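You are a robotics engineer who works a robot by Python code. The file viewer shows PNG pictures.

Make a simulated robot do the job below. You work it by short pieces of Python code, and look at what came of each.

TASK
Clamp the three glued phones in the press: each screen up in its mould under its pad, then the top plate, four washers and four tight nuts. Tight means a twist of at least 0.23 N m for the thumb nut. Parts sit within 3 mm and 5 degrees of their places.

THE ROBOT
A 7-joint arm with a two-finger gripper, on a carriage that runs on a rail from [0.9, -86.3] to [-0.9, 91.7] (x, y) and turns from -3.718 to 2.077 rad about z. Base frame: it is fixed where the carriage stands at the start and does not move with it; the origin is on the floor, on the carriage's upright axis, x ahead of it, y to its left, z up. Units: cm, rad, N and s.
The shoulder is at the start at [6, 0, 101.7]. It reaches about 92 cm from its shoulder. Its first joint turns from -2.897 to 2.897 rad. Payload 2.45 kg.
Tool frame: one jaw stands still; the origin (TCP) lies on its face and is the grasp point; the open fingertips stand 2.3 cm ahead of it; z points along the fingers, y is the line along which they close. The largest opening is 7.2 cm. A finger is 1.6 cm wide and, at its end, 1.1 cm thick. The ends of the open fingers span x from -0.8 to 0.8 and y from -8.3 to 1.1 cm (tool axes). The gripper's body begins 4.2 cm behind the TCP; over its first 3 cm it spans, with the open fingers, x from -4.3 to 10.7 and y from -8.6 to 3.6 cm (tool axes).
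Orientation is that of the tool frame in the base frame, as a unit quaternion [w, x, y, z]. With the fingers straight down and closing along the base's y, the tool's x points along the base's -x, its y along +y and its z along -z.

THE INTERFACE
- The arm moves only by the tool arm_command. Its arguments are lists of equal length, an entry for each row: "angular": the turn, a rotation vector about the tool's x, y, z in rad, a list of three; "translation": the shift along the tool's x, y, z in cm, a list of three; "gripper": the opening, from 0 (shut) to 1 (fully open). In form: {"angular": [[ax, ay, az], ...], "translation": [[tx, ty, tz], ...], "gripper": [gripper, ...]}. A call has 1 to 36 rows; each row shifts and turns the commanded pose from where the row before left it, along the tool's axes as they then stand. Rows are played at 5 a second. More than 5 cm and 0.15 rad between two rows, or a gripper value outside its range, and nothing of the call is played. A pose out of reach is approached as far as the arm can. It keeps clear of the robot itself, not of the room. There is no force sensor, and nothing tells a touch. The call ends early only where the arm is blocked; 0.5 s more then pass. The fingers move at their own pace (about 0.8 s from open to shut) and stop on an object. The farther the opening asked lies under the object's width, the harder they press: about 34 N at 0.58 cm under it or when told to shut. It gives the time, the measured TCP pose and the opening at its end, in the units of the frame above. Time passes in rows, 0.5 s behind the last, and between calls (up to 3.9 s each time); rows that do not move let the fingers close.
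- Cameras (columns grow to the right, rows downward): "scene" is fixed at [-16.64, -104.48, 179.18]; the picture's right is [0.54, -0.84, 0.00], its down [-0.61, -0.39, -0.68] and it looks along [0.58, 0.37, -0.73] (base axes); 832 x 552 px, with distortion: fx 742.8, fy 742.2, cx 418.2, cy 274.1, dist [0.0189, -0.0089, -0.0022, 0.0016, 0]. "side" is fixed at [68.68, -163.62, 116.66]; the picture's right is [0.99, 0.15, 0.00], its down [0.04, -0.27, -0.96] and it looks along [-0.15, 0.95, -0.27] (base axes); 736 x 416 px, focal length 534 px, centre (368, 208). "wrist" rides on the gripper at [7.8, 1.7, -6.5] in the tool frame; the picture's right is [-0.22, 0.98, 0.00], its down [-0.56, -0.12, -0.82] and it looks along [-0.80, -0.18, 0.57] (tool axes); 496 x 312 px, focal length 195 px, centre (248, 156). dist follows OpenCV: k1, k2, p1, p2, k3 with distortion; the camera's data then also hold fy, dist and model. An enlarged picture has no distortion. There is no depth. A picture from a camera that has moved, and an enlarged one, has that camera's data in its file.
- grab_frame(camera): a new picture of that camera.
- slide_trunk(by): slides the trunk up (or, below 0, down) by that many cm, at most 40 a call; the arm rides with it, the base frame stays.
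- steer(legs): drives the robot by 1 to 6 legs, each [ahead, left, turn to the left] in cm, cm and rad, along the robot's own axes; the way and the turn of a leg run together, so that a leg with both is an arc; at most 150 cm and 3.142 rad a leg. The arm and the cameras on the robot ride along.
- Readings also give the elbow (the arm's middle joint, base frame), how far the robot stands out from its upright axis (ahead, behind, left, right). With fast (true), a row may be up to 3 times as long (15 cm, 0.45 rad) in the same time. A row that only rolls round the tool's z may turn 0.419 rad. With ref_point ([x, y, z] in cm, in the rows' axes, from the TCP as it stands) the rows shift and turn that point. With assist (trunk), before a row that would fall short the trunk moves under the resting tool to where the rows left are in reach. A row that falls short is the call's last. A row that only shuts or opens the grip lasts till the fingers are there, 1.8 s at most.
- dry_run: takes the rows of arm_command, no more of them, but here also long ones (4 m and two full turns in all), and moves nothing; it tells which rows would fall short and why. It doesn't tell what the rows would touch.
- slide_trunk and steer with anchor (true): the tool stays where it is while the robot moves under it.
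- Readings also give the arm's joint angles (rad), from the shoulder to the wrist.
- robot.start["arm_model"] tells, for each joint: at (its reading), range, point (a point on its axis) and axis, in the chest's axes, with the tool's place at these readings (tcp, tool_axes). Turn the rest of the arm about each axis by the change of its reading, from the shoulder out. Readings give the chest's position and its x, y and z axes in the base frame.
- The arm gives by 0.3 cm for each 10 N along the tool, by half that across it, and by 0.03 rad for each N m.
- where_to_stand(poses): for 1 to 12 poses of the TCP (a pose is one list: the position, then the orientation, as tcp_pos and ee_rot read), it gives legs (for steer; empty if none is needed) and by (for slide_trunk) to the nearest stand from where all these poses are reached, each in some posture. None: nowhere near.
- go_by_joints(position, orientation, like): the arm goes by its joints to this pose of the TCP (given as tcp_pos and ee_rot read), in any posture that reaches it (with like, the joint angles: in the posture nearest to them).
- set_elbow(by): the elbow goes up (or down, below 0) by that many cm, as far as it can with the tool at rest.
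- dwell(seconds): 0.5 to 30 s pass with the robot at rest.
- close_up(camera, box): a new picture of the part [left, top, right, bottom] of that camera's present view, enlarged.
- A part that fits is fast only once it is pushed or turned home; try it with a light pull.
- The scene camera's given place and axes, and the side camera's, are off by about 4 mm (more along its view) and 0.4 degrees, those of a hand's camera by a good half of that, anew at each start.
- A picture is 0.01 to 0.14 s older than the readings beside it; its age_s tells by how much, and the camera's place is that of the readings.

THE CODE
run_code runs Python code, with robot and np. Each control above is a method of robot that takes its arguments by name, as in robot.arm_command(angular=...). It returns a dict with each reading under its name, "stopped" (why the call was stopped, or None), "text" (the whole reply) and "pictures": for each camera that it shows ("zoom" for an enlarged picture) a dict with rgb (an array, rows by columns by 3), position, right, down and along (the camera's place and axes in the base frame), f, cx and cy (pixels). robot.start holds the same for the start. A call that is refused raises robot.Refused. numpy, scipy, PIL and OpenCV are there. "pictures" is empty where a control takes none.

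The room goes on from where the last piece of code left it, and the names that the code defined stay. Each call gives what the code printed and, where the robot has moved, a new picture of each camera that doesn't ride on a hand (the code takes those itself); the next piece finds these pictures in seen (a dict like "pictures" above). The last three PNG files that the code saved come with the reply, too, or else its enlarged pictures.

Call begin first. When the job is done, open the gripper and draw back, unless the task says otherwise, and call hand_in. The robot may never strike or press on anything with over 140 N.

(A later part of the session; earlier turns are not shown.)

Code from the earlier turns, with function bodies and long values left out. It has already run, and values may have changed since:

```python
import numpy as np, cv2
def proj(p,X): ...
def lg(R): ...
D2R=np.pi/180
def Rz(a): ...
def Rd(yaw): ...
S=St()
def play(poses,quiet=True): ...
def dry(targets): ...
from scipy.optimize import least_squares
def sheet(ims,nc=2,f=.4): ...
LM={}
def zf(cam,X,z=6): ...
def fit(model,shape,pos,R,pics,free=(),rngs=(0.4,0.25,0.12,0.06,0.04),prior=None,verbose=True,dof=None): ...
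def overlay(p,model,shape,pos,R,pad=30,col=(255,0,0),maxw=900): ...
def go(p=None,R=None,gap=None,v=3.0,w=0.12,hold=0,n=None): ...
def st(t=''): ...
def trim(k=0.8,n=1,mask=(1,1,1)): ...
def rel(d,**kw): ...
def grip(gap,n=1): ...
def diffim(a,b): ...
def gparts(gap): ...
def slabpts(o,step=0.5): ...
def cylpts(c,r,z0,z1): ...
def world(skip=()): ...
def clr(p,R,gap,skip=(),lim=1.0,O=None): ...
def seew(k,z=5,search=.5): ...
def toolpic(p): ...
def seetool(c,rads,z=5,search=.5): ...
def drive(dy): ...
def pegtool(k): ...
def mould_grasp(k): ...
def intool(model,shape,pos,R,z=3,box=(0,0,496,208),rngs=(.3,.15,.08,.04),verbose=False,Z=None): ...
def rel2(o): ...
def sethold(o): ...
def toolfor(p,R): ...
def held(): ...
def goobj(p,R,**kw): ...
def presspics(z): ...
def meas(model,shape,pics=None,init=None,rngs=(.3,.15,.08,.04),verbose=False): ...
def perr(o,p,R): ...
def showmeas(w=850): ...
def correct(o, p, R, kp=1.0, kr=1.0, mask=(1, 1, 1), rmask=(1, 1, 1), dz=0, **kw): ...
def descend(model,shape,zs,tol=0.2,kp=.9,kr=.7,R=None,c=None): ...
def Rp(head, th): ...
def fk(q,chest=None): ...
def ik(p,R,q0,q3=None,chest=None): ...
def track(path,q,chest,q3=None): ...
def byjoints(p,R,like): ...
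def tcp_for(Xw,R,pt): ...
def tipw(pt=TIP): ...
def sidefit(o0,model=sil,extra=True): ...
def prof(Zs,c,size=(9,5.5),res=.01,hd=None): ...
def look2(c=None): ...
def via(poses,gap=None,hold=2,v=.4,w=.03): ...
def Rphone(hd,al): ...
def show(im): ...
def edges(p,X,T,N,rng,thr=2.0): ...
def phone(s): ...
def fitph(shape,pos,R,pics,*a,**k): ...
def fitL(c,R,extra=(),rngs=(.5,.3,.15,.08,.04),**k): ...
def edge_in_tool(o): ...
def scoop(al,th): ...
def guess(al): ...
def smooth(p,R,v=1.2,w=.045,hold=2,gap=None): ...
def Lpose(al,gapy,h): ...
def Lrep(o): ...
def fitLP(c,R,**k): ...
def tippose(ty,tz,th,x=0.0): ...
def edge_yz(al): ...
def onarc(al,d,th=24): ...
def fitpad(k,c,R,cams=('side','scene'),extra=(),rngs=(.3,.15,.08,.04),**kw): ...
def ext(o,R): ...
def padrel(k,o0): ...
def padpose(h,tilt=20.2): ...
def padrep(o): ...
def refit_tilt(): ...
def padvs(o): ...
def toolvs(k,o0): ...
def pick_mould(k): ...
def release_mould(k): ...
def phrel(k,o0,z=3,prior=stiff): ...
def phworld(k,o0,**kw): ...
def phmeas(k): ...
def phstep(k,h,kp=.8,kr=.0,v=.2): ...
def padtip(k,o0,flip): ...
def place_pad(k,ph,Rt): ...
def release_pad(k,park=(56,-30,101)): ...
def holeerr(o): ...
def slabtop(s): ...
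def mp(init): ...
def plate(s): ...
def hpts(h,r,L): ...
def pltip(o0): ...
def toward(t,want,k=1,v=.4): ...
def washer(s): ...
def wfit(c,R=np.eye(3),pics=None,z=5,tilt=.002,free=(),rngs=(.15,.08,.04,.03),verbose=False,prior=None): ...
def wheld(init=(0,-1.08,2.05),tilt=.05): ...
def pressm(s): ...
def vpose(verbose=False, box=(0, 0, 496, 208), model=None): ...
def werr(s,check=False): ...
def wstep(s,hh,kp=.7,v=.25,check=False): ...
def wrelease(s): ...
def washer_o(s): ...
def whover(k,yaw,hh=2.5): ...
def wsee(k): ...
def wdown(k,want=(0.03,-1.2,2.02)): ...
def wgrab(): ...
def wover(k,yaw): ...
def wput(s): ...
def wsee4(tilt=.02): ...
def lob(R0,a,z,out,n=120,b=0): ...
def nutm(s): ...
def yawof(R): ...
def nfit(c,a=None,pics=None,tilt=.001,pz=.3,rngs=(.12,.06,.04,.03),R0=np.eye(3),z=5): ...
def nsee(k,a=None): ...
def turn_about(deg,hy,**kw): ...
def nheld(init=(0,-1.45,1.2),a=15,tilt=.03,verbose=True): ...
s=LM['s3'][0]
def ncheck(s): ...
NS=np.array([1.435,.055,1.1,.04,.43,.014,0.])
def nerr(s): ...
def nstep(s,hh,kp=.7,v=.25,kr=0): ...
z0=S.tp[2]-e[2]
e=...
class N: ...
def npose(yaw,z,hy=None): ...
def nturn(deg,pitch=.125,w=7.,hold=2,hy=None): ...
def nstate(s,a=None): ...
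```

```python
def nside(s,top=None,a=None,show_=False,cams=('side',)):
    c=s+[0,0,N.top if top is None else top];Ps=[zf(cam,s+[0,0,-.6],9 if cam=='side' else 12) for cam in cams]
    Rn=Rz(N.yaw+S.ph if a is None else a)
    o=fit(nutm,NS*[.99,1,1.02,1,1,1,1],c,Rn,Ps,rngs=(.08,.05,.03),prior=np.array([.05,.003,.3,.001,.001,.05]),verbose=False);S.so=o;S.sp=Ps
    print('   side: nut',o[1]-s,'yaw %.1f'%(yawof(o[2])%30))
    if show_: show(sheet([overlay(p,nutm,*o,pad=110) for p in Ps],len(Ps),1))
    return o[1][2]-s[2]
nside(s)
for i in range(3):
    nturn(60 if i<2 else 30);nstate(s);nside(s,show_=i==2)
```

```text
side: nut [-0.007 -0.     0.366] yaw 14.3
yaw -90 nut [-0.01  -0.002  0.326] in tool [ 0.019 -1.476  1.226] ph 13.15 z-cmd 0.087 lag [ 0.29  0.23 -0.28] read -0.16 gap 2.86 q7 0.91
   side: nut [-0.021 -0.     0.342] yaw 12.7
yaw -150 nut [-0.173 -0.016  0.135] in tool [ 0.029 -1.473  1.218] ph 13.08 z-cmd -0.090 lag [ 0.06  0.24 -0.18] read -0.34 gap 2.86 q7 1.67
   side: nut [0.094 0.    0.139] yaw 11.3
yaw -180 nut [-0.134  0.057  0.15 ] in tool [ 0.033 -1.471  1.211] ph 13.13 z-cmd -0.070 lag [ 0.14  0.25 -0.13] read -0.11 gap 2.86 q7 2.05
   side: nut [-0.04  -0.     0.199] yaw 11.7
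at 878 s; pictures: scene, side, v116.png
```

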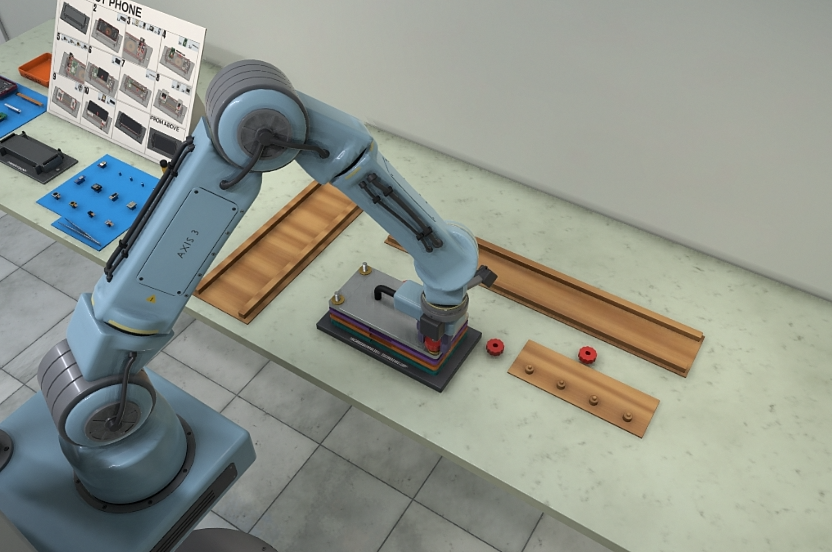

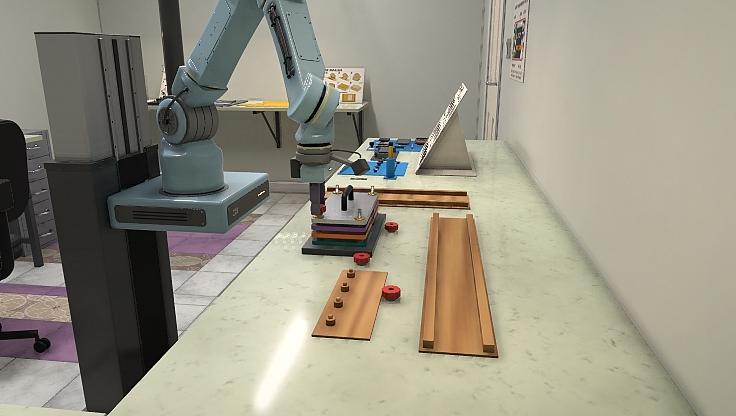

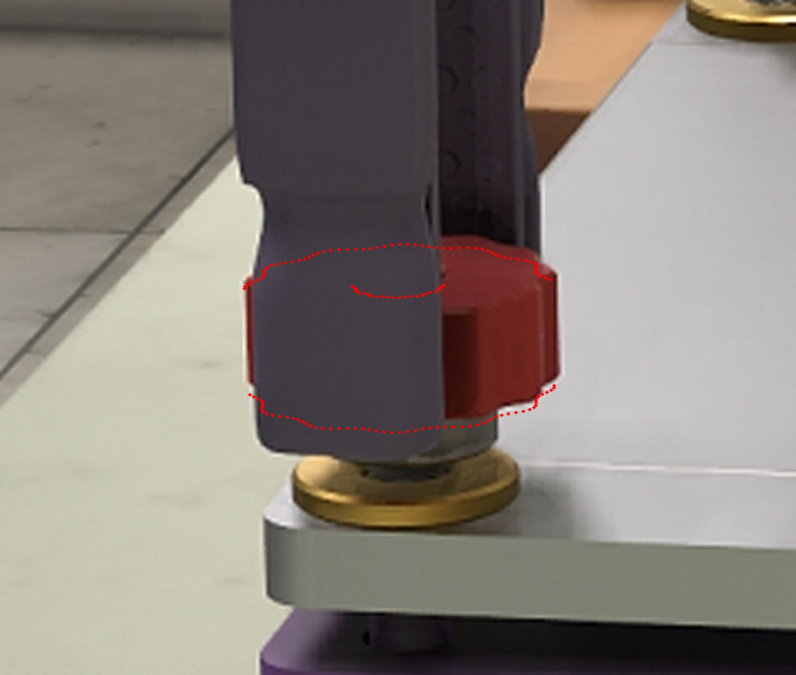

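```python
def hidden(X,cam,p=None,R=None,gap=None,m=.12):
    p=S.p if p is None else p;R=S.R if R is None else R;gap=S.gap if gap is None else gap
    A=(X-p)@R;B=(np.array(cam)-p)@R;D=B-A;out=np.zeros(len(X),bool)
    for n,(lo,hi) in gparts(gap).items():
        lo=np.array(lo)-m;hi=np.array(hi)+m
        t1=(lo-A)/D;t2=(hi-A)/D;tn=np.minimum(t1,t2).max(1);tf=np.maximum(t1,t2).min(1);out|=(tf>np.maximum(tn,0))
    return out
NX=NS*[.988,1,1.03,1,1.03,1,1]
def nside(s,top=None,a=None,show_=False,cams=('side',),scan=(0,),sa=(0,)):
    top=N.top if top is None else top;Ps=[zf(cam,s+[0,0,-.6],9 if cam=='side' else 12) for cam in cams];best=None
    for dz in scan:
      for da in sa:
        c=s+[0,0,top+dz];Rn=Rz((N.yaw+S.ph if a is None else a)+da);P,T,Nn=nutm(NX);k=np.ones(len(P),bool)
        for p in Ps: k&=~hidden(P@Rn.T+c,p['position'])
        m=lambda sh:[x[k] for x in nutm(sh)]
        o=fit(m,NX,c,Rn,Ps,rngs=(.08,.05,.03),prior=np.array([.03,.003 if len(cams)==1 else .03,.3,.001,.001,.1]),verbose=False);sc=0
        for p in Ps:
            X=P[k]@o[2].T+o[1];idx,uv,n,zz=edges(p,X,T[k]@o[2].T,Nn[k]@o[2].T,.05)
            if len(idx): sc+=(np.abs(((np.atleast_2d(proj(p,X[idx]))-uv)*n).sum(1)*zz/p['f'])<.015).sum()
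        if best is None or sc>best[0]: best=(sc,o,m)
    sc,o,m=best;S.so=o;S.sp=Ps
    print('   side: nut',o[1]-s,'yaw %.1f'%(yawof(o[2])%30),'sc',sc)
    if show_: show(sheet([overlay(p,m,*o,pad=110) for p in Ps],len(Ps),1))
    return o[1][2]-s[2]
N.top=nside(s,.3,scan=(-.08,0,.08),cams=('scene',))
N.top=nside(s,.3,scan=(-.08,0,.08))
N.z+=.25;nturn(0);nside(s,scan=(0,.1,.2),show_=True);st()
N.z-=.17;nturn(0);nside(s)
```

```text
side: nut [-0.027  0.     0.303] yaw 13.1 sc 32
   side: nut [0.02  0.    0.303] yaw 12.1 sc 26
   side: nut [0.019 0.    0.307] yaw 11.9 sc 28
 p [ 44.63 -69.68  90.13] e [-0.032  0.021 -0.146] er [-0.     0.115 -0.229] gap 2.86 q [ 0.39  0.62 -0.31  1.96  0.13  0.71  2.05] t 878.6
   side: nut [0.02  0.    0.306] yaw 11.9 sc 26
at 879 s; pictures: scene, side, v117.png
```

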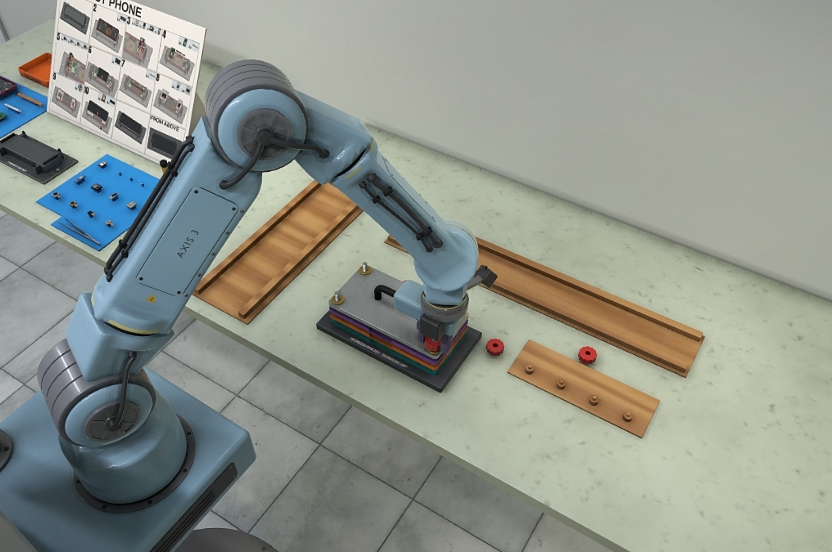

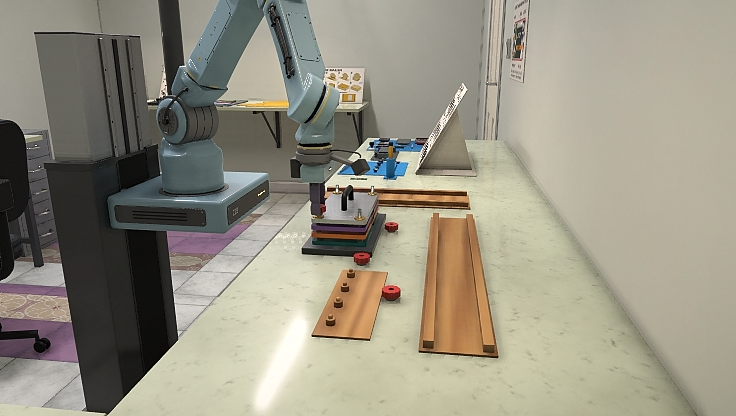

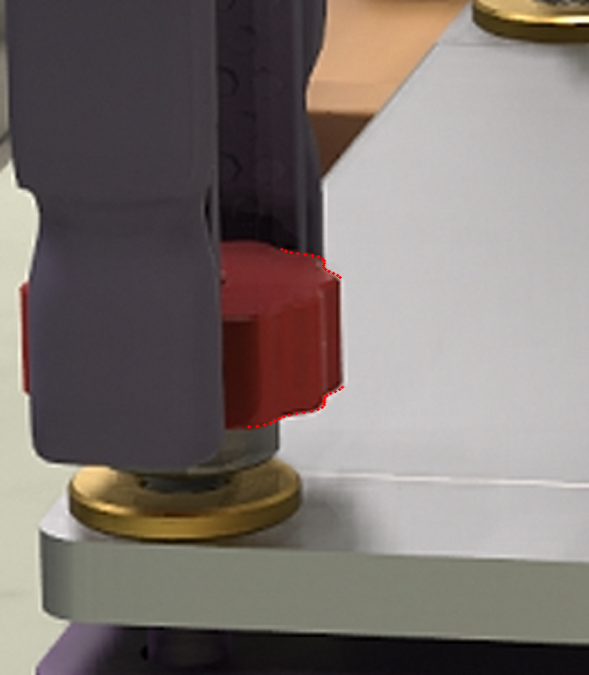

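```python
def nopen():
    grip(3.9,3);ps=[(*npose(N.yaw,N.z,hy),S.g) for hy in np.linspace(N.hy,-1.95,3)[1:]];play(ps+[ps[-1]]);S.tp,S.tR=ps[-1][0].copy(),ps[-1][1].copy()
def nrewind(deg):
    nturn(-deg,pitch=0,w=8.,hold=1,hy=-1.95)
def nclose(g=2.5):
    ps=[(*npose(N.yaw,N.z,hy),S.g) for hy in (-1.75,-1.58,N.hy-.03)];play(ps+[ps[-1]]*1);S.tp,S.tR=ps[-1][0].copy(),ps[-1][1].copy()
    grip(3.15,2);grip(g,3);nturn(0,hold=1)
nopen();nrewind(120);N.top=nside(s,show_=True,cams=('side',))
nrewind(210);N.top=nside(s)
N.z=88.6+N.top+1.2
nclose();nstate(s);nside(s)
```

```text
side: nut [-0.005 -0.     0.311] yaw 13.2 sc 80
   side: nut [-0.001 -0.     0.314] yaw 13.6 sc 60
yaw 150 nut [-0.016  0.045  0.258] in tool [ 0.037 -1.468  1.398] ph 12.99 z-cmd 0.144 lag [-0.06  0.16  0.03] read -0.02 gap 2.88 q7 -2.70
   side: nut [ 0.007 -0.     0.314] yaw 12.6 sc 42
at 894 s; pictures: scene, side, v118.png
```

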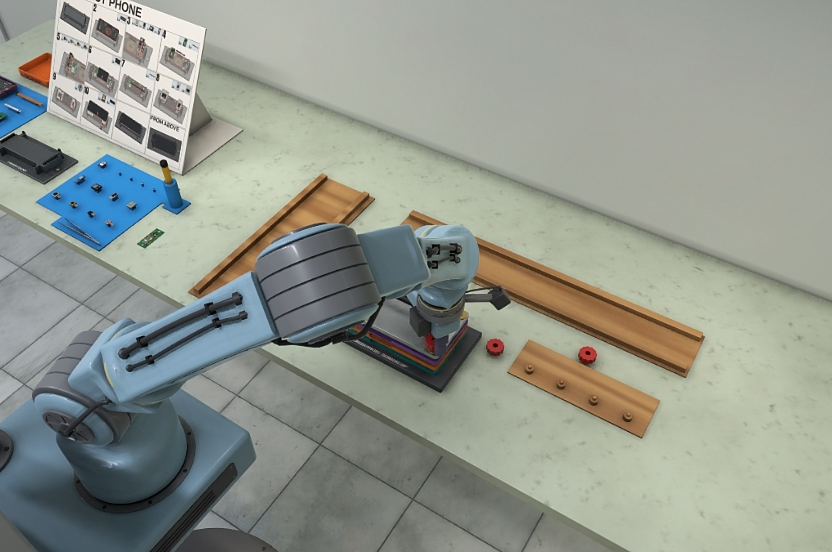

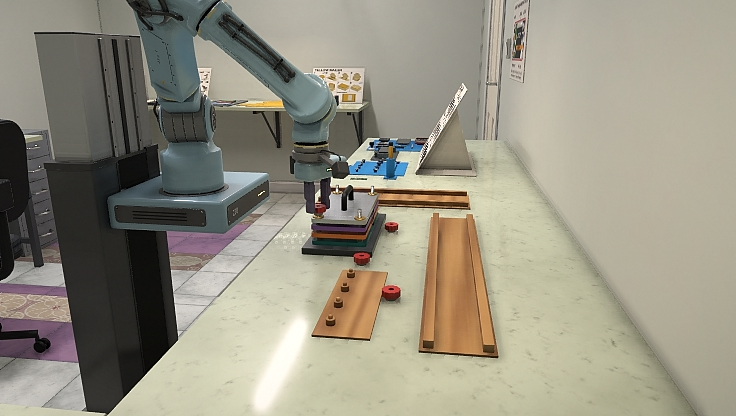

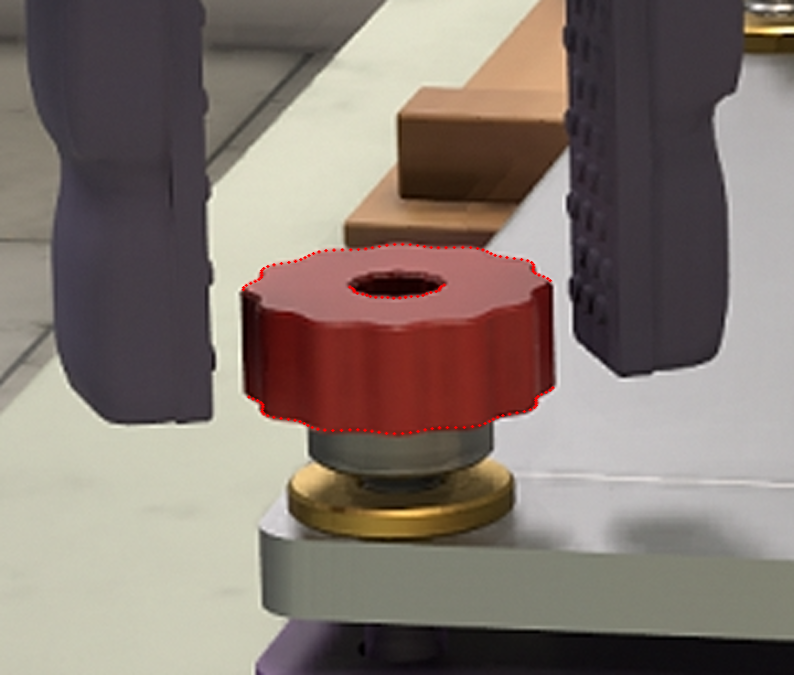

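```python
for d in(90,120,120):
    nturn(d);N.top=nside(s,N.top-.125*d/360);st()
nopen();nrewind(120);N.top=nside(s,show_=True)
```

```text
side: nut [-0.012 -0.     0.283] yaw 12.6 sc 39
 p [ 43.49 -67.41  90.13] e [0.05  0.036 0.047] er [ 0.027  0.412 -0.254] gap 2.88 q [ 1.12  0.68  0.72  2.03 -0.92  0.81 -1.21] t 896.9
   side: nut [-0.    -0.     0.237] yaw 14.1 sc 52
 p [ 45.95 -67.55  90.19] e [-0.053 -0.034  0.149] er [ 0.099 -0.057 -0.101] gap 2.88 q [ 0.76  0.61  0.26  1.96 -0.44  0.7   0.53] t 901.1
   side: nut [0.024 0.    0.191] yaw 13.3 sc 29
 p [ 44.73 -69.63  90.12] e [0.068 0.071 0.12 ] er [-0.115  0.344 -0.229] gap 2.88 q [ 0.4   0.62 -0.29  1.96  0.1   0.71  2.08] t 905.2
   side: nut [ 0.003 -0.     0.192] yaw 14.8 sc 77
at 911 s; pictures: scene, side, v119.png
```

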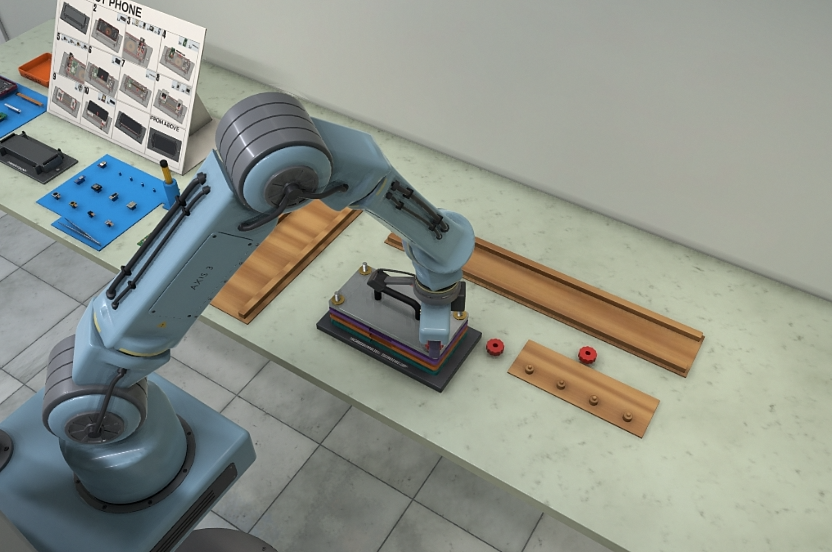

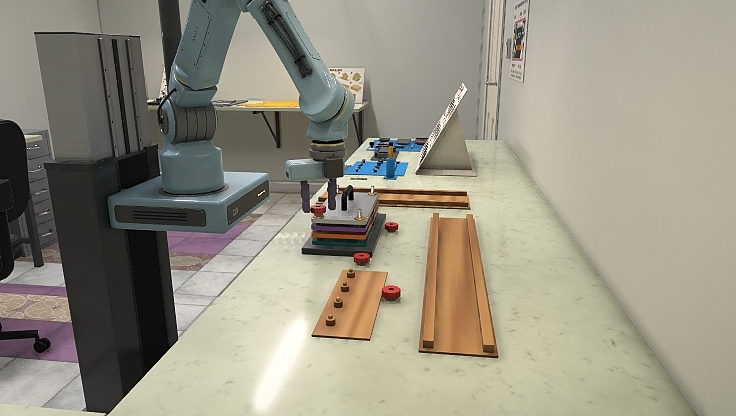

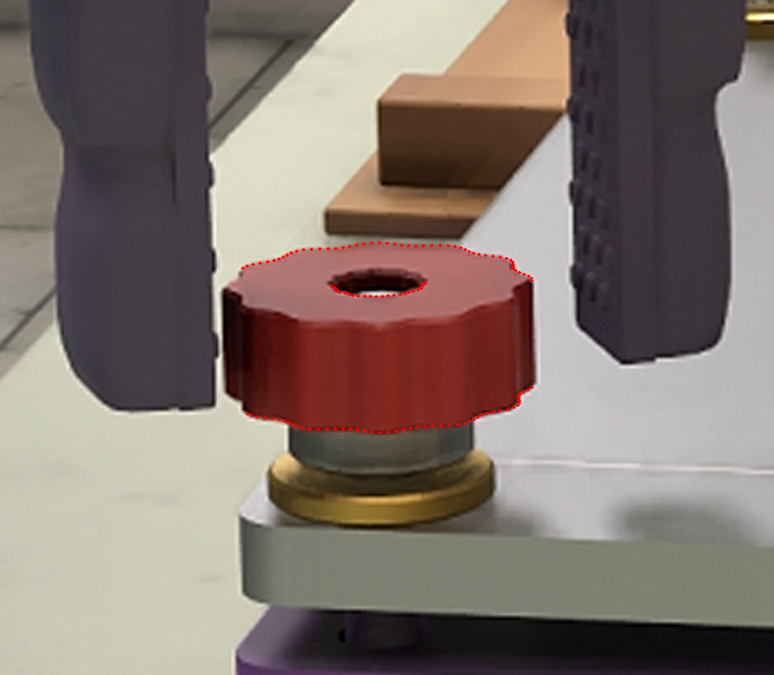

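```python
nrewind(210);N.z=88.6+N.top+1.1
nclose();nstate(s)
for d in(90,120,120):
    nturn(d);N.top=nside(s,N.top-.125*d/360)
nopen();nrewind(120);N.top=nside(s,show_=True)
NT={'s3':(N.top,yawof(S.so[2])%30)}
rel((0,0,2.5),v=.6);rel((0,0,7),v=2,hold=1);st()
```

```text
yaw 150 nut [-0.011  0.035  0.155] in tool [ 0.058 -1.458  1.415] ph 13.95 z-cmd 0.279 lag [-0.06  0.1   0.12] read 0.09 gap 2.86 q7 -2.69
   side: nut [-0.029 -0.     0.16 ] yaw 14.5 sc 36
   side: nut [-0.    -0.     0.123] yaw 14.9 sc 68
   side: nut [ 0.015 -0.     0.073] yaw 12.3 sc 30
   side: nut [-0.003 -0.     0.08 ] yaw 14.8 sc 78
 p [ 46.72 -67.05  99.67] e [0.31  0.231 0.393] er [-0.099  0.057 -0.158] gap 3.85 q [ 0.8   0.46  0.34  1.87 -0.46  0.98  0.41] t 939.5
at 940 s; pictures: scene, side, v120.png
```

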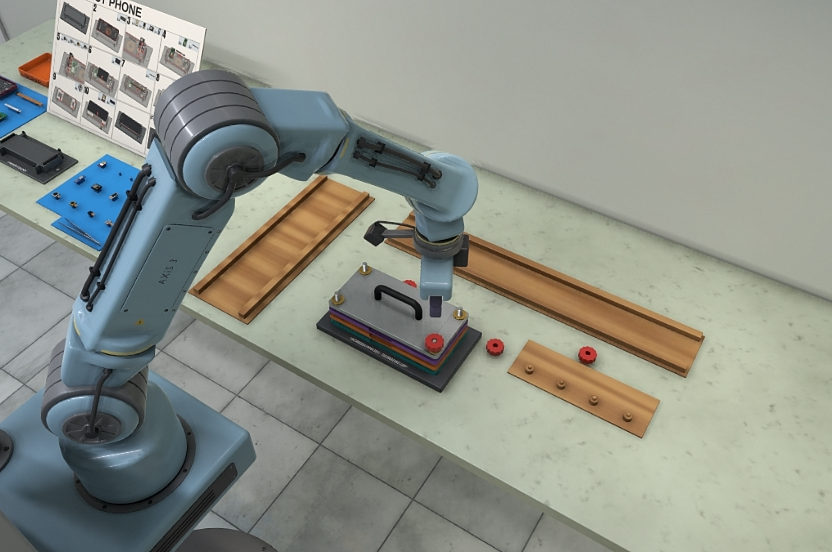

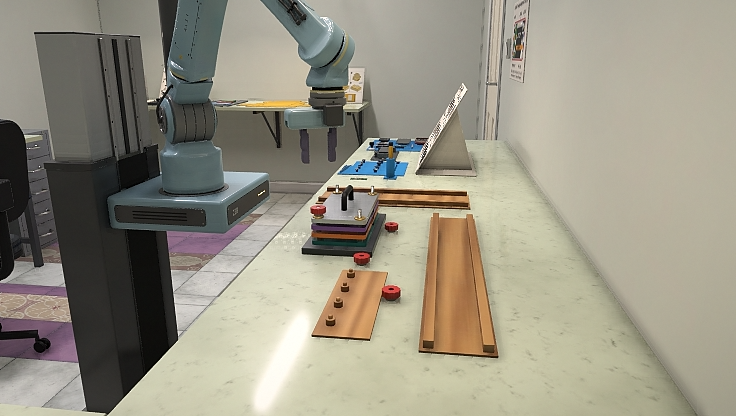

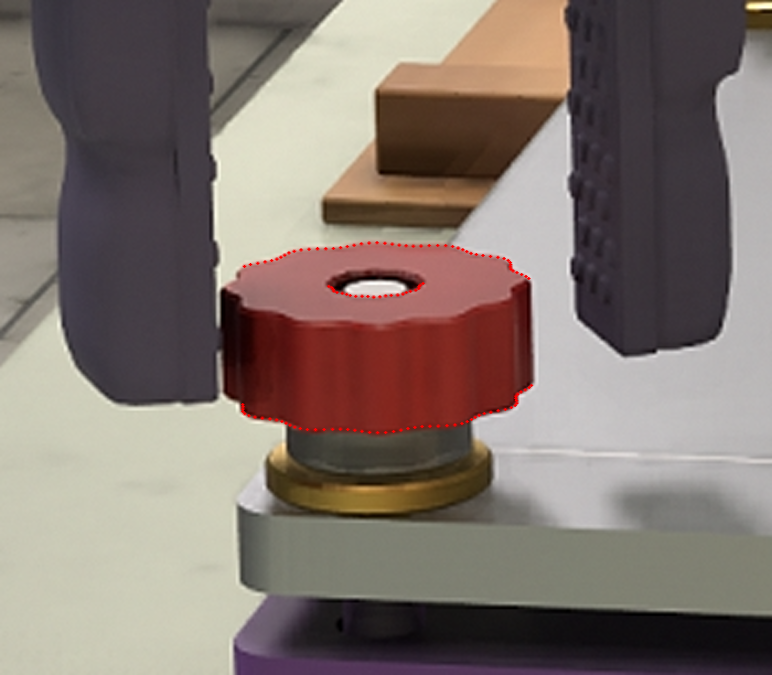

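```python
trim(.9);trim(.5);st();print(S.off)
LM['n2'][0]=LM['s3'][0]+[0,0,.08]
def nplan(k,yaws):
    O2={a:b for a,b in world().items() if a!=k};out=[]
    for yaw in yaws:
        m=9;w=''
        for dy in(1.9,1.5):
            Rg=Rd(yaw);c=clr(LM[k][0]+[0,0,1.2]+Rg[:,1]*dy,Rg,3.8,lim=2.5,O=O2);c={a:b for a,b in c.items() if not a.startswith('table')}
            if c and min(c.values())<m: m=min(c.values());w=min(c,key=c.get)
        out.append((round(yaw,1),m,w))
    print(out)
Ps=[zf('side',LM['n1'][0],12)]
best=nfit(LM['n1'][0],None,pics=Ps,pz=.01);a1=yawof(best[2])%30;print(best[1],a1,S.sc)
nplan('n1',[a1+15+30*j for j in(-7,-6,-2,-1,0,1)]+[-10,-5,0,5,10,-170,-175,-180,-185,-190])
```

```text
p [ 46.53 -67.27  99.31] e [0.12  0.011 0.033] er [-0.099  0.057 -0.158] gap 3.85 q [ 0.81  0.47  0.33  1.87 -0.46  0.97  0.41] t 940.9
[-0.234 -0.133 -0.4  ]
[ 57.417 -54.953  81.694] 15.836625001468722 80
[(np.float64(-179.2), 0.89, 'plate:box'), (np.float64(-149.2), -0.2, 'base:mov'), (np.float64(-29.2), -0.17, 'base:mov'), (np.float64(0.8), 0.59, 'handle:cam'), (np.float64(30.8), -1.44, 'handle:cam'), (np.float64(60.8), -1.32, 'handle:cam'), (-10, 0.25, 's1:cam'), (-5, 0.68, 's1:cam'), (0, 0.72, 'handle:cam'), (5, -0.09, 'handle:cam'), (10, -0.9, 'handle:cam'), (-170, 0.67, 'base:mov'), (-175, 0.89, 'plate:box'), (-180, 0.89, 'plate:box'), (-185, 0.89, 'plate:box'), (-190, 0.69, 'base:fix')]
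at 941 s; pictures: scene, side, 2375_zoom.png
```

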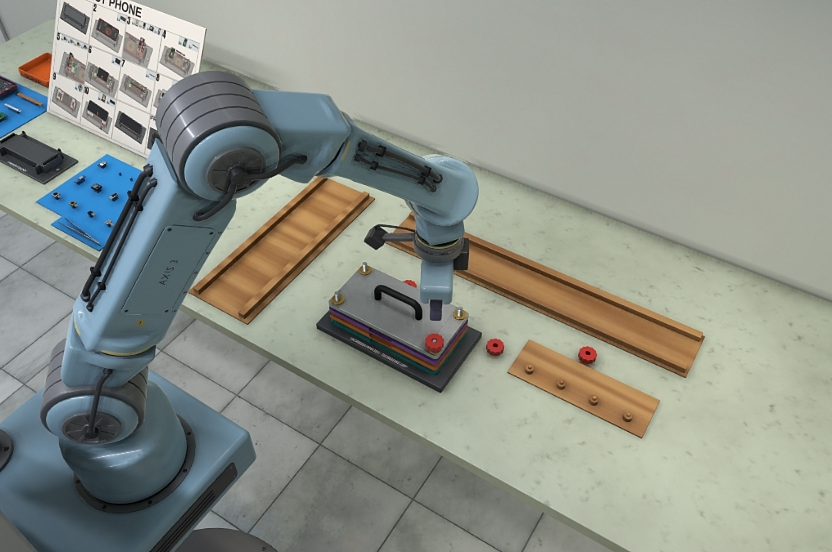

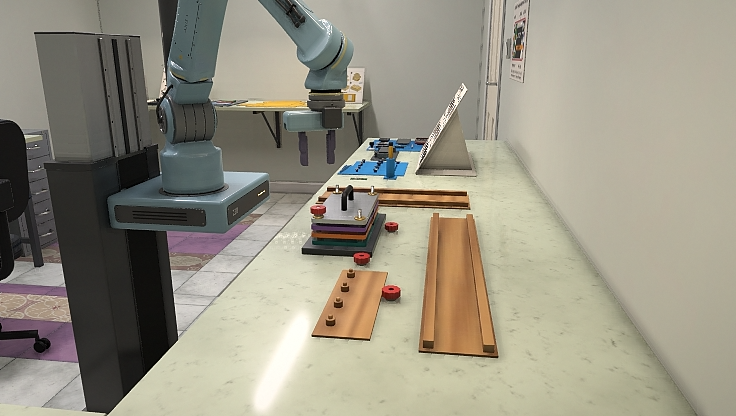

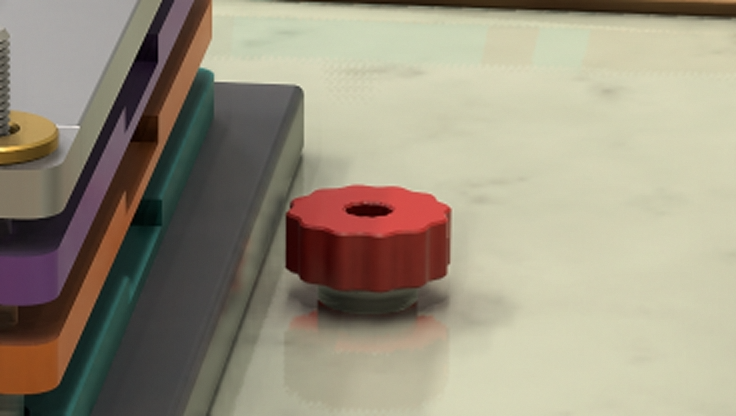

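```python
def toyaw(p,yaw,v=2.5):
    # continuous yaw bookkeeping: N.yaw is the unwrapped tool yaw
    y0=N.yaw;p0=S.tp.copy();n=max(1,int(np.ceil(abs(yaw-y0)/150)))
    for i in range(1,n+1): smooth(p0+(np.array(p)-p0)*i/n,Rd(y0+(yaw-y0)*i/n),v=v,w=.14,hold=0 if i<n else 2)
    N.yaw=yaw
def npick(k,yaw,a):
    Rg=Rd(yaw);pg=LM[k][0]+[0,0,1.2]+Rg[:,1]*1.9
    grip(3.8,1);toyaw(np.r_[pg[:2],99],yaw);go(pg+[0,0,3.2],v=1.3,hold=2);trim(.6);st()
    t,ph=nsee(k,a)
    toward(t,np.array([.04,-1.9,2.55]),v=.4);t,ph=nsee(k,a)
    toward(t,np.array([.04,-1.85,1.25]),v=.3);t,ph=nsee(k,a)
    toward(t,np.array([.04,-1.55,1.17]),v=.15);t,ph=nsee(k,a)
    show(overlay(S.Z,nutm,*S.no,pad=60));return t
print(N.yaw,yawof(S.tR)+180)
t=npick('n1',-179.2,15.8)
```

```text
-60.0 300.0
 p [ 57.47 -56.82  86.11] e [0.03  0.036 0.02 ] er [-0.113 -0.23  -0.112] gap 3.85 q [ 0.18  0.78 -0.15  1.75 -0.01  0.73  2.51] t 950.0
nut in tool [-0.025 -1.928  4.414] lobe 15.15 off flats -0.53 sc 117 world z 81.69
nut in tool [ 0.045 -1.865  2.557] lobe 15.18 off flats -0.51 sc 118 world z 81.53
nut in tool [ 0.051 -1.919  1.256] lobe 15.2 off flats -0.38 sc 106 world z 81.77
nut in tool [ 0.07  -1.583  1.187] lobe 15.5 off flats -0.07 sc 96 world z 81.81
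at 954 s; pictures: scene, side, v121.png
```

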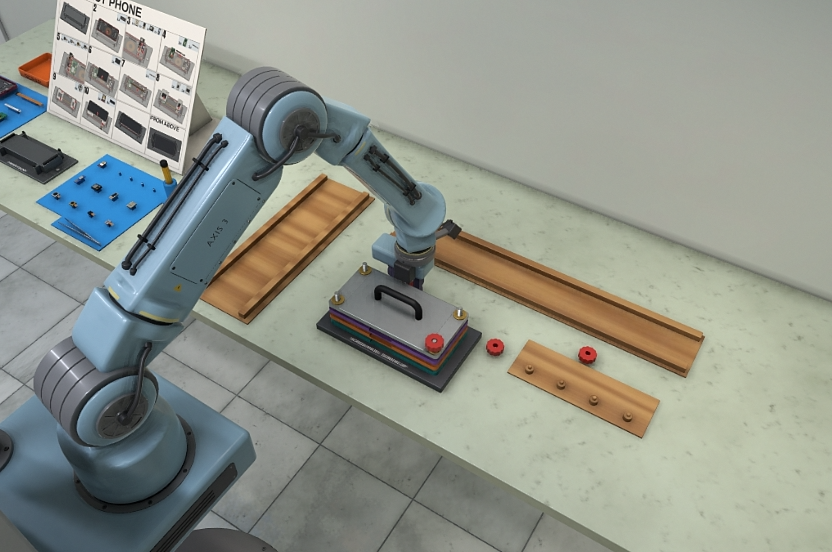

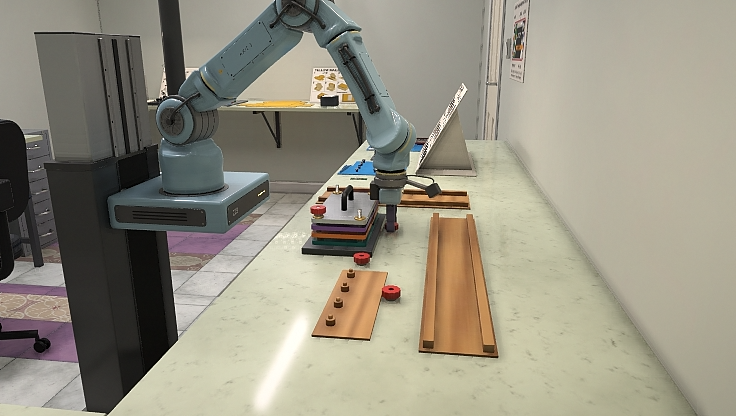

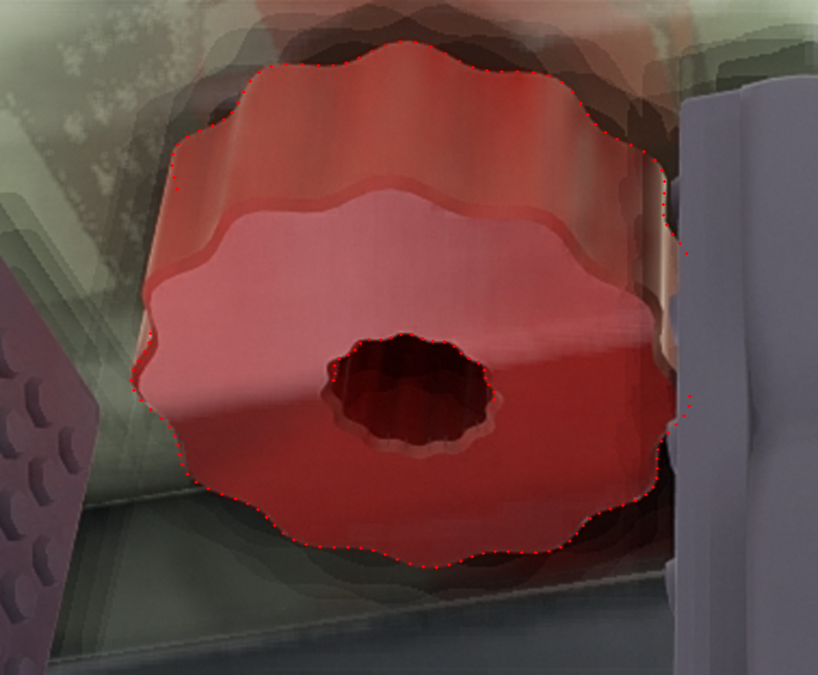

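```python
def ngrab(out=(0,0)):
    print([grip(g,3) for g in(3.15,2.45)])
    rel((out[0]*.1,out[1]*.1,1.5),v=.3,hold=1);o,h1=nheld((.05,-1.47,1.18))
    rel((out[0],out[1],13),v=1.5,hold=1);o,h=nheld(h1,S.ph)
    S.h=((h+h1)/2,Rd(0).T.copy());return h
def nover(k,yaw):
    s=LM[k][0];toyaw(toolfor(s+[0,0,7.5],Rz(yaw))[0],yaw)
    goobj(s+[0,0,1.7+2.5],Rz(yaw),v=1,hold=2);st()
    print(dry([toolfor(s+[0,0,1],Rz(a)) for a in np.arange(yaw,yaw-331,-30)]))
    e=nerr(s)
    for hh,kp,kr in((1.2,.8,.8),(.6,.5,0),(.25,.4,0)): e=nstep(s,hh,kp,kr=kr)
    for i in range(4):
        if np.hypot(*e[:2])<.09: break
        e=nstep(s,.2,.4,v=.1)
    show(overlay(S.Zp,pressm,*S.po,maxw=1000));show(sheet(ncheck(s),2,1));S.e=e
    return s
h=ngrab((1,0))
s=nover('s1',165)
```

```text
[3.17, 2.89]
nut in tool [ 0.06  -1.463  1.187] tilt [0.43 0.08] phase 14.85 gap 2.89 sc 82
nut in tool [ 0.04  -1.472  1.208] tilt [0.29 0.03] phase 14.80 gap 2.89 sc 83
 p [ 52.18 -50.81  94.06] e [ 0.129 -0.068  0.062] er [-0.015 -0.114 -0.174] gap 2.89 q [ 0.92  0.81  1.09  1.95 -1.2   1.13 -2.58] t 976.4
every row is in reach
  hub vs stud [ 0.149 -0.095  2.555] tilt [ 0.28 -0.37] yaw err -0.16
  hub vs stud [-0.007  0.062  1.221] tilt [0.06 0.15] yaw err -0.04
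  hub vs stud [-0.091  0.2    0.538] tilt [-0.22  0.6 ] yaw err 0.09
  hub vs stud [-0.04   0.01   0.177] tilt [-0.03  0.48] yaw err -0.08
vision [-0.044  0.037  1.859] ext-vision (tool axes) [ 0.068  0.045 -0.088] reading [-0.083  0.036 -0.051]
at 980 s; pictures: scene, side, v122.png, v123.png
```

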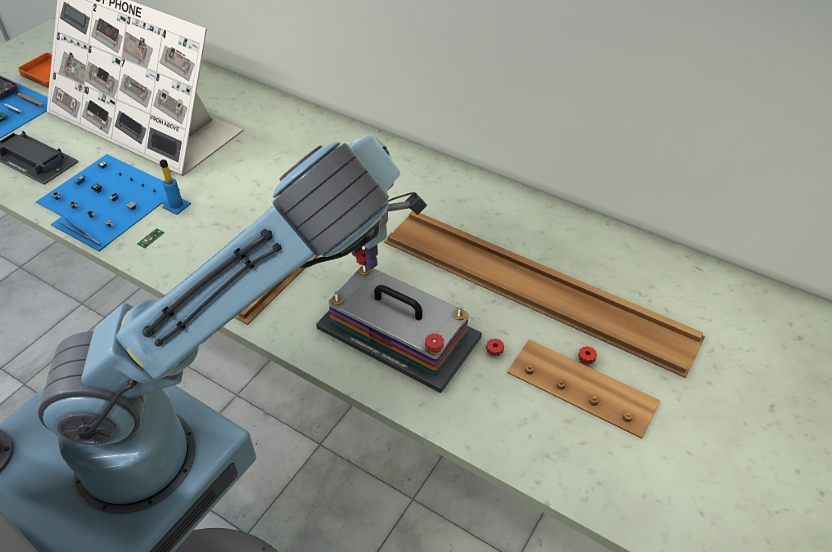

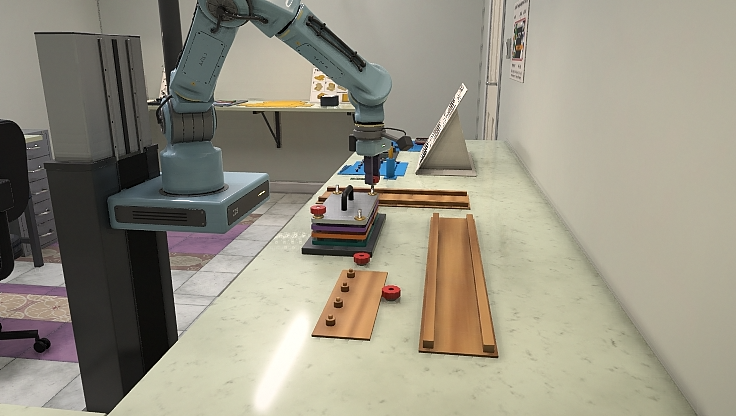

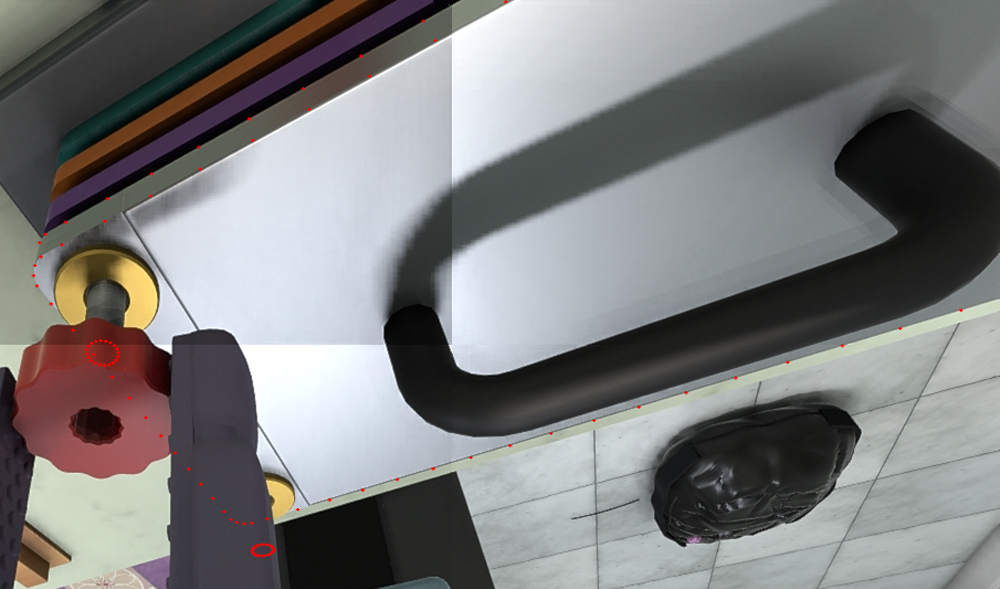

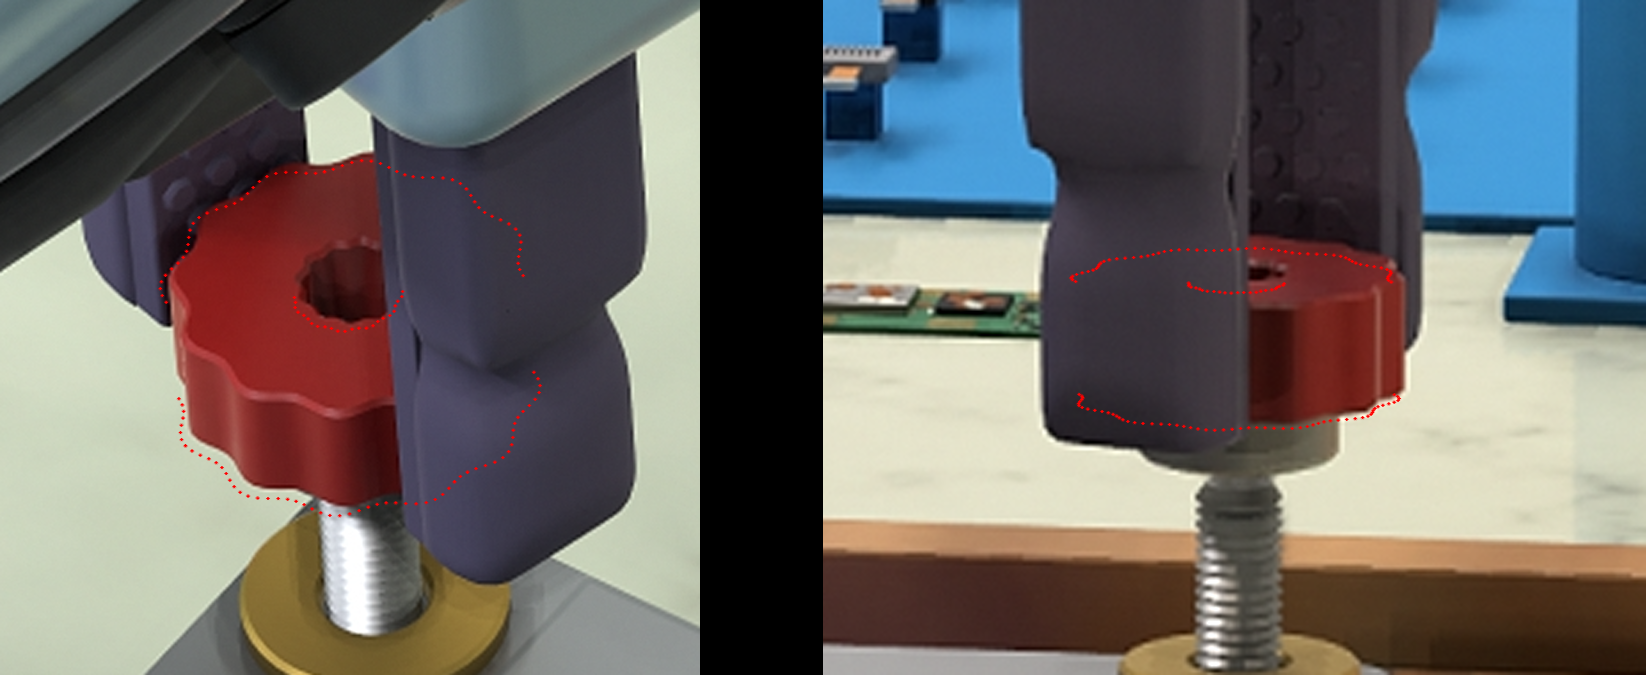

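```python
def next_(s,show_=False):
    c0=S.p+S.R@S.h[0];Rn=S.R@Rd(0).T@Rz(S.ph);Ps=[zf('scene',c0-[0,0,.8],12),zf('side',c0-[0,0,.8],9)];P,T,Nn=nutm(NX)
    ks=[~hidden(P@Rn.T+c0,p['position'],m=.2) for p in Ps];c=c0.copy();a=0.
    for rng in(.2,.12,.07,.04,.03):
        R=Rn@Rz(a);E=[edges(p,(P@R.T+c)[k],(T@R.T)[k],(Nn@R.T)[k],rng) for p,k in zip(Ps,ks)]
        def res(x):
            X=P@(Rn@Rz(x[3])).T+x[:3];e=[]
            for p,k,(idx,uv,n,z) in zip(Ps,ks,E):
                if len(idx): e.append(((np.atleast_2d(proj(p,X[k][idx]))-uv)*n).sum(1)*z/p['f']/(rng/3))
            e=np.concatenate(e);return np.r_[np.sign(e)*np.sqrt(np.log1p(e*e)),(x[:3]-c0)/.1,x[3]/1.]
        r=least_squares(res,np.r_[c,a],x_scale='jac');c,a=r.x[:3],r.x[3]
    inl=(np.abs(r.fun[:-4])<1).sum();e=c-1.7*Rn[:,2]-s;S.e=e;N.top=c[2]-s[2]
    print('  ext hub vs stud',e,'ext-read',c-c0,'n',[len(x[0]) for x in E],'inl',inl)
    if show_: show(sheet([overlay(p,lambda sh:[x[k] for x in nutm(sh)],NX,c,Rn@Rz(a),pad=130) for p,k in zip(Ps,ks)],2,1))
    return e
def nlower(s):
    e=next_(s);z0=S.tp[2]-e[2];prev=e[2]
    for hh in(-.05,-.3,-.6,-.9,-1.15,-1.3,-1.42):
        rel(np.array([-.3*e[0],-.3*e[1],z0+hh-S.tp[2]]),v=.1,hold=2);e=next_(s);print('cmd',hh)
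        if e[2]-hh>.2: break
    o,h=nheld(S.h[0],S.ph);next_(s,True);return e
e=nlower(s)
```

```text
ext hub vs stud [ 0.018 -0.018  0.258] ext-read [-0.039 -0.004  0.046] n [38, 33] inl 56
  ext hub vs stud [ 0.023 -0.029 -0.024] ext-read [-0.034  0.066 -0.036] n [36, 33] inl 58
cmd -0.05
  ext hub vs stud [ 0.027 -0.028 -0.258] ext-read [-0.037  0.146  0.01 ] n [35, 33] inl 55
cmd -0.3
  ext hub vs stud [ 0.047 -0.014 -0.593] ext-read [-0.004  0.08  -0.095] n [34, 33] inl 54
cmd -0.6
  ext hub vs stud [ 0.036 -0.014 -0.885] ext-read [-0.058  0.04   0.054] n [33, 33] inl 57
cmd -0.9
  ext hub vs stud [ 0.042 -0.013 -1.098] ext-read [-0.015 -0.068  0.12 ] n [32, 33] inl 52
cmd -1.15
  ext hub vs stud [ 0.035 -0.001 -1.191] ext-read [-0.099  0.094 -0.005] n [31, 33] inl 50
cmd -1.3
  ext hub vs stud [ 0.025  0.04  -1.368] ext-read [-0.061  0.052  0.094] n [31, 33] inl 54
cmd -1.42
nut in tool [ 0.046 -1.468  1.234] tilt [0.55 0.29] phase 14.72 gap 2.89 sc 83
  ext hub vs stud [ 0.025  0.04  -1.368] ext-read [-0.061  0.053  0.095] n [31, 33] inl 54
at 988 s; pictures: scene, side, v124.png
```

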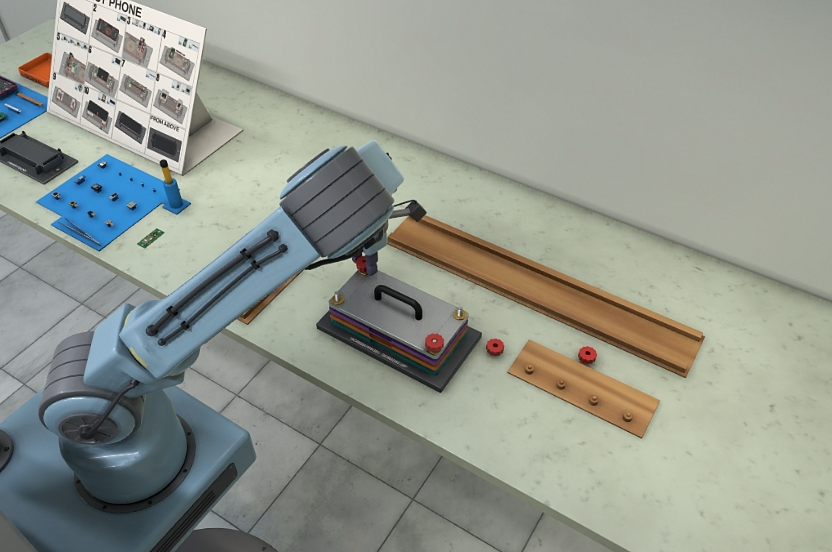

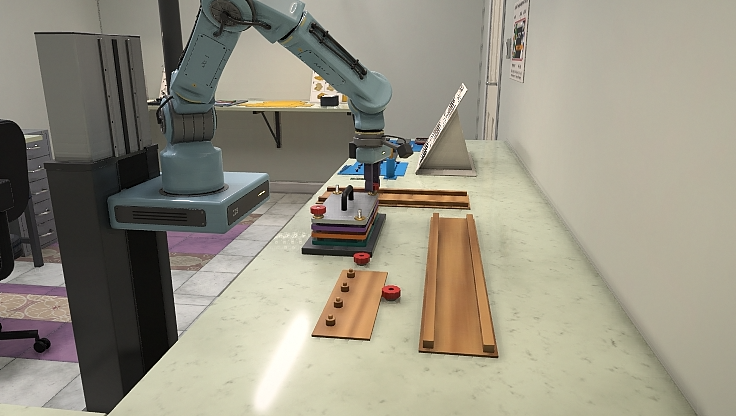

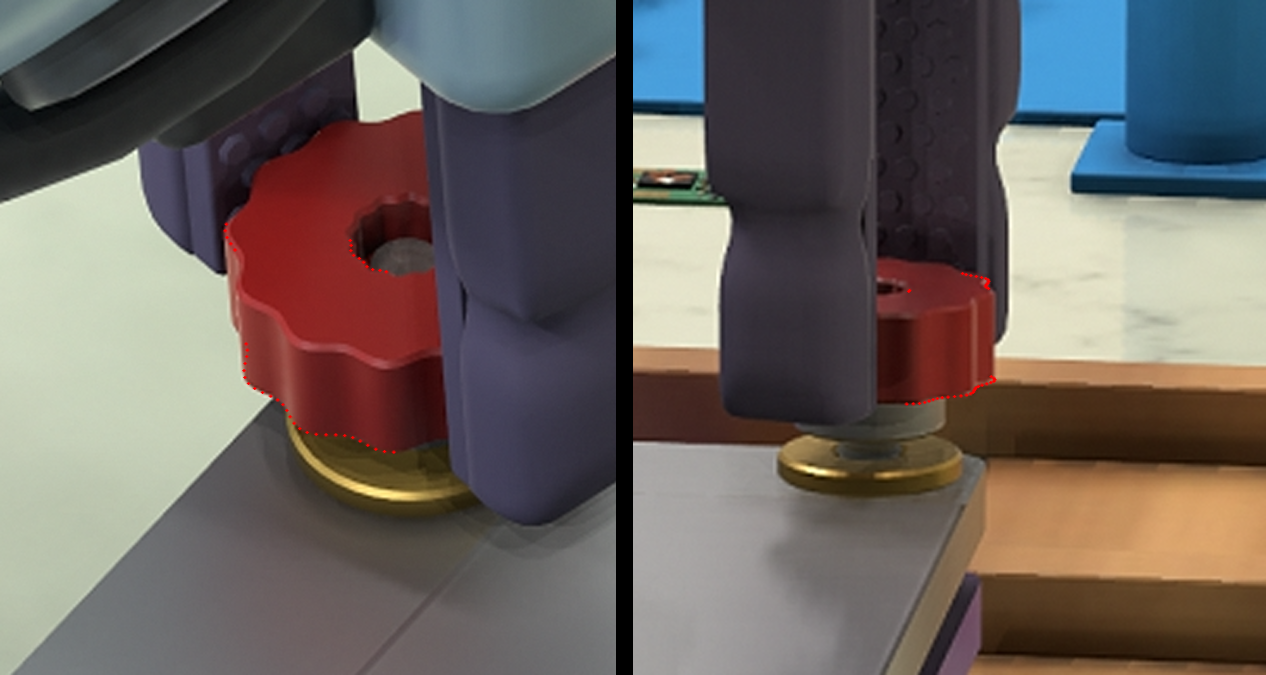

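```python
def nbegin():
    c=S.cp+S.cR@np.array([N.hx,N.hy,0]);N.c=c[:2].copy();N.z=S.cp[2];S.off=np.zeros(3);S.offR=np.eye(3)
HO=-2.15
def nlook(hy=HO,k=.7,hz=1.15):
    # nut seen in the tool with the jaws open: re-centre the aim
    o=nfit(S.p+S.R@np.array([N.hx,hy,1.25]),S.ph,R0=S.R@Rd(0).T,rngs=(.4,.2,.1,.05,.03),pz=.5)
    if S.sc<60: o=nfit(s+[0,0,N.top],None,rngs=(.3,.15,.08,.04,.03))
    h=S.R.T@(o[1]-S.p);S.ph=yawof((S.R@Rd(0).T).T@o[2])%30;d=S.R@(h-[N.hx,hy,hz])
    print('   look',h,'ph %.1f'%S.ph,'sc',S.sc,'fix',d)
    if S.sc>=60 and np.abs(d).max()<.7: N.c=N.c+k*d[:2];N.z+=k*d[2]
    else: raise RuntimeError('nut not found')
def nopen():
    grip(4.3,3);ps=[(*npose(N.yaw,N.z,hy),S.g) for hy in np.linspace(N.hy,HO,4)[1:]];play(ps+[ps[-1]]*2);S.tp,S.tR=ps[-1][0].copy(),ps[-1][1].copy();nlook()
def nrewind(deg,look=True):
    nturn(-deg,pitch=0,w=8.,hold=2,hy=HO)
    if look: nlook(k=.5)
def nclose(g=2.5):
    ps=[(*npose(N.yaw,N.z,hy),S.g) for hy in (-1.95,-1.75,-1.6,N.hy-.04)];play(ps+[ps[-1]]*1);S.tp,S.tR=ps[-1][0].copy(),ps[-1][1].copy()
    grip(3.15,2);grip(g,3);nturn(0,hold=1)
nbegin();N.z-=.04
for d in(105,120,105):
    nturn(d);N.top=nside(s,N.top-.125*d/360,scan=(0,.05));st()
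nopen();nrewind(105);N.top=nside(s,show_=True)
```

```text
side: nut [-0.017 -0.     0.339] yaw 12.9 sc 51
 p [ 51.26 -48.49  90.12] e [0.46  0.269 0.504] er [-0.172  0.298 -0.411] gap 2.89 q [ 0.73  0.73  0.82  2.02 -1.03  0.87 -0.69] t 991.5
   side: nut [-0.004  0.     0.299] yaw 13.4 sc 58
 p [ 53.79 -48.64  90.06] e [0.427 0.189 0.485] er [-0.141  0.214 -0.414] gap 2.89 q [ 0.4   0.64  0.36  1.93 -0.56  0.74  1.05] t 995.6
   side: nut [0.017 0.    0.263] yaw 0.2 sc 23
 p [ 52.84 -50.7   90.09] e [0.434 0.274 0.552] er [-0.129  0.099 -0.409] gap 2.89 q [ 0.1   0.61 -0.11  1.96 -0.07  0.68  2.42] t 999.1
   look [ 0.056 -2.009  1.231] ph 15.3 sc 112 fix [ 0.051 -0.133 -0.081]
   look [ 0.052 -2.191  1.248] ph 0.2 sc 106 fix [-0.042 -0.01  -0.098]
   side: nut [ 0.01  -0.     0.255] yaw 0.4 sc 85
at 1005 s; pictures: scene, side, v125.png
```

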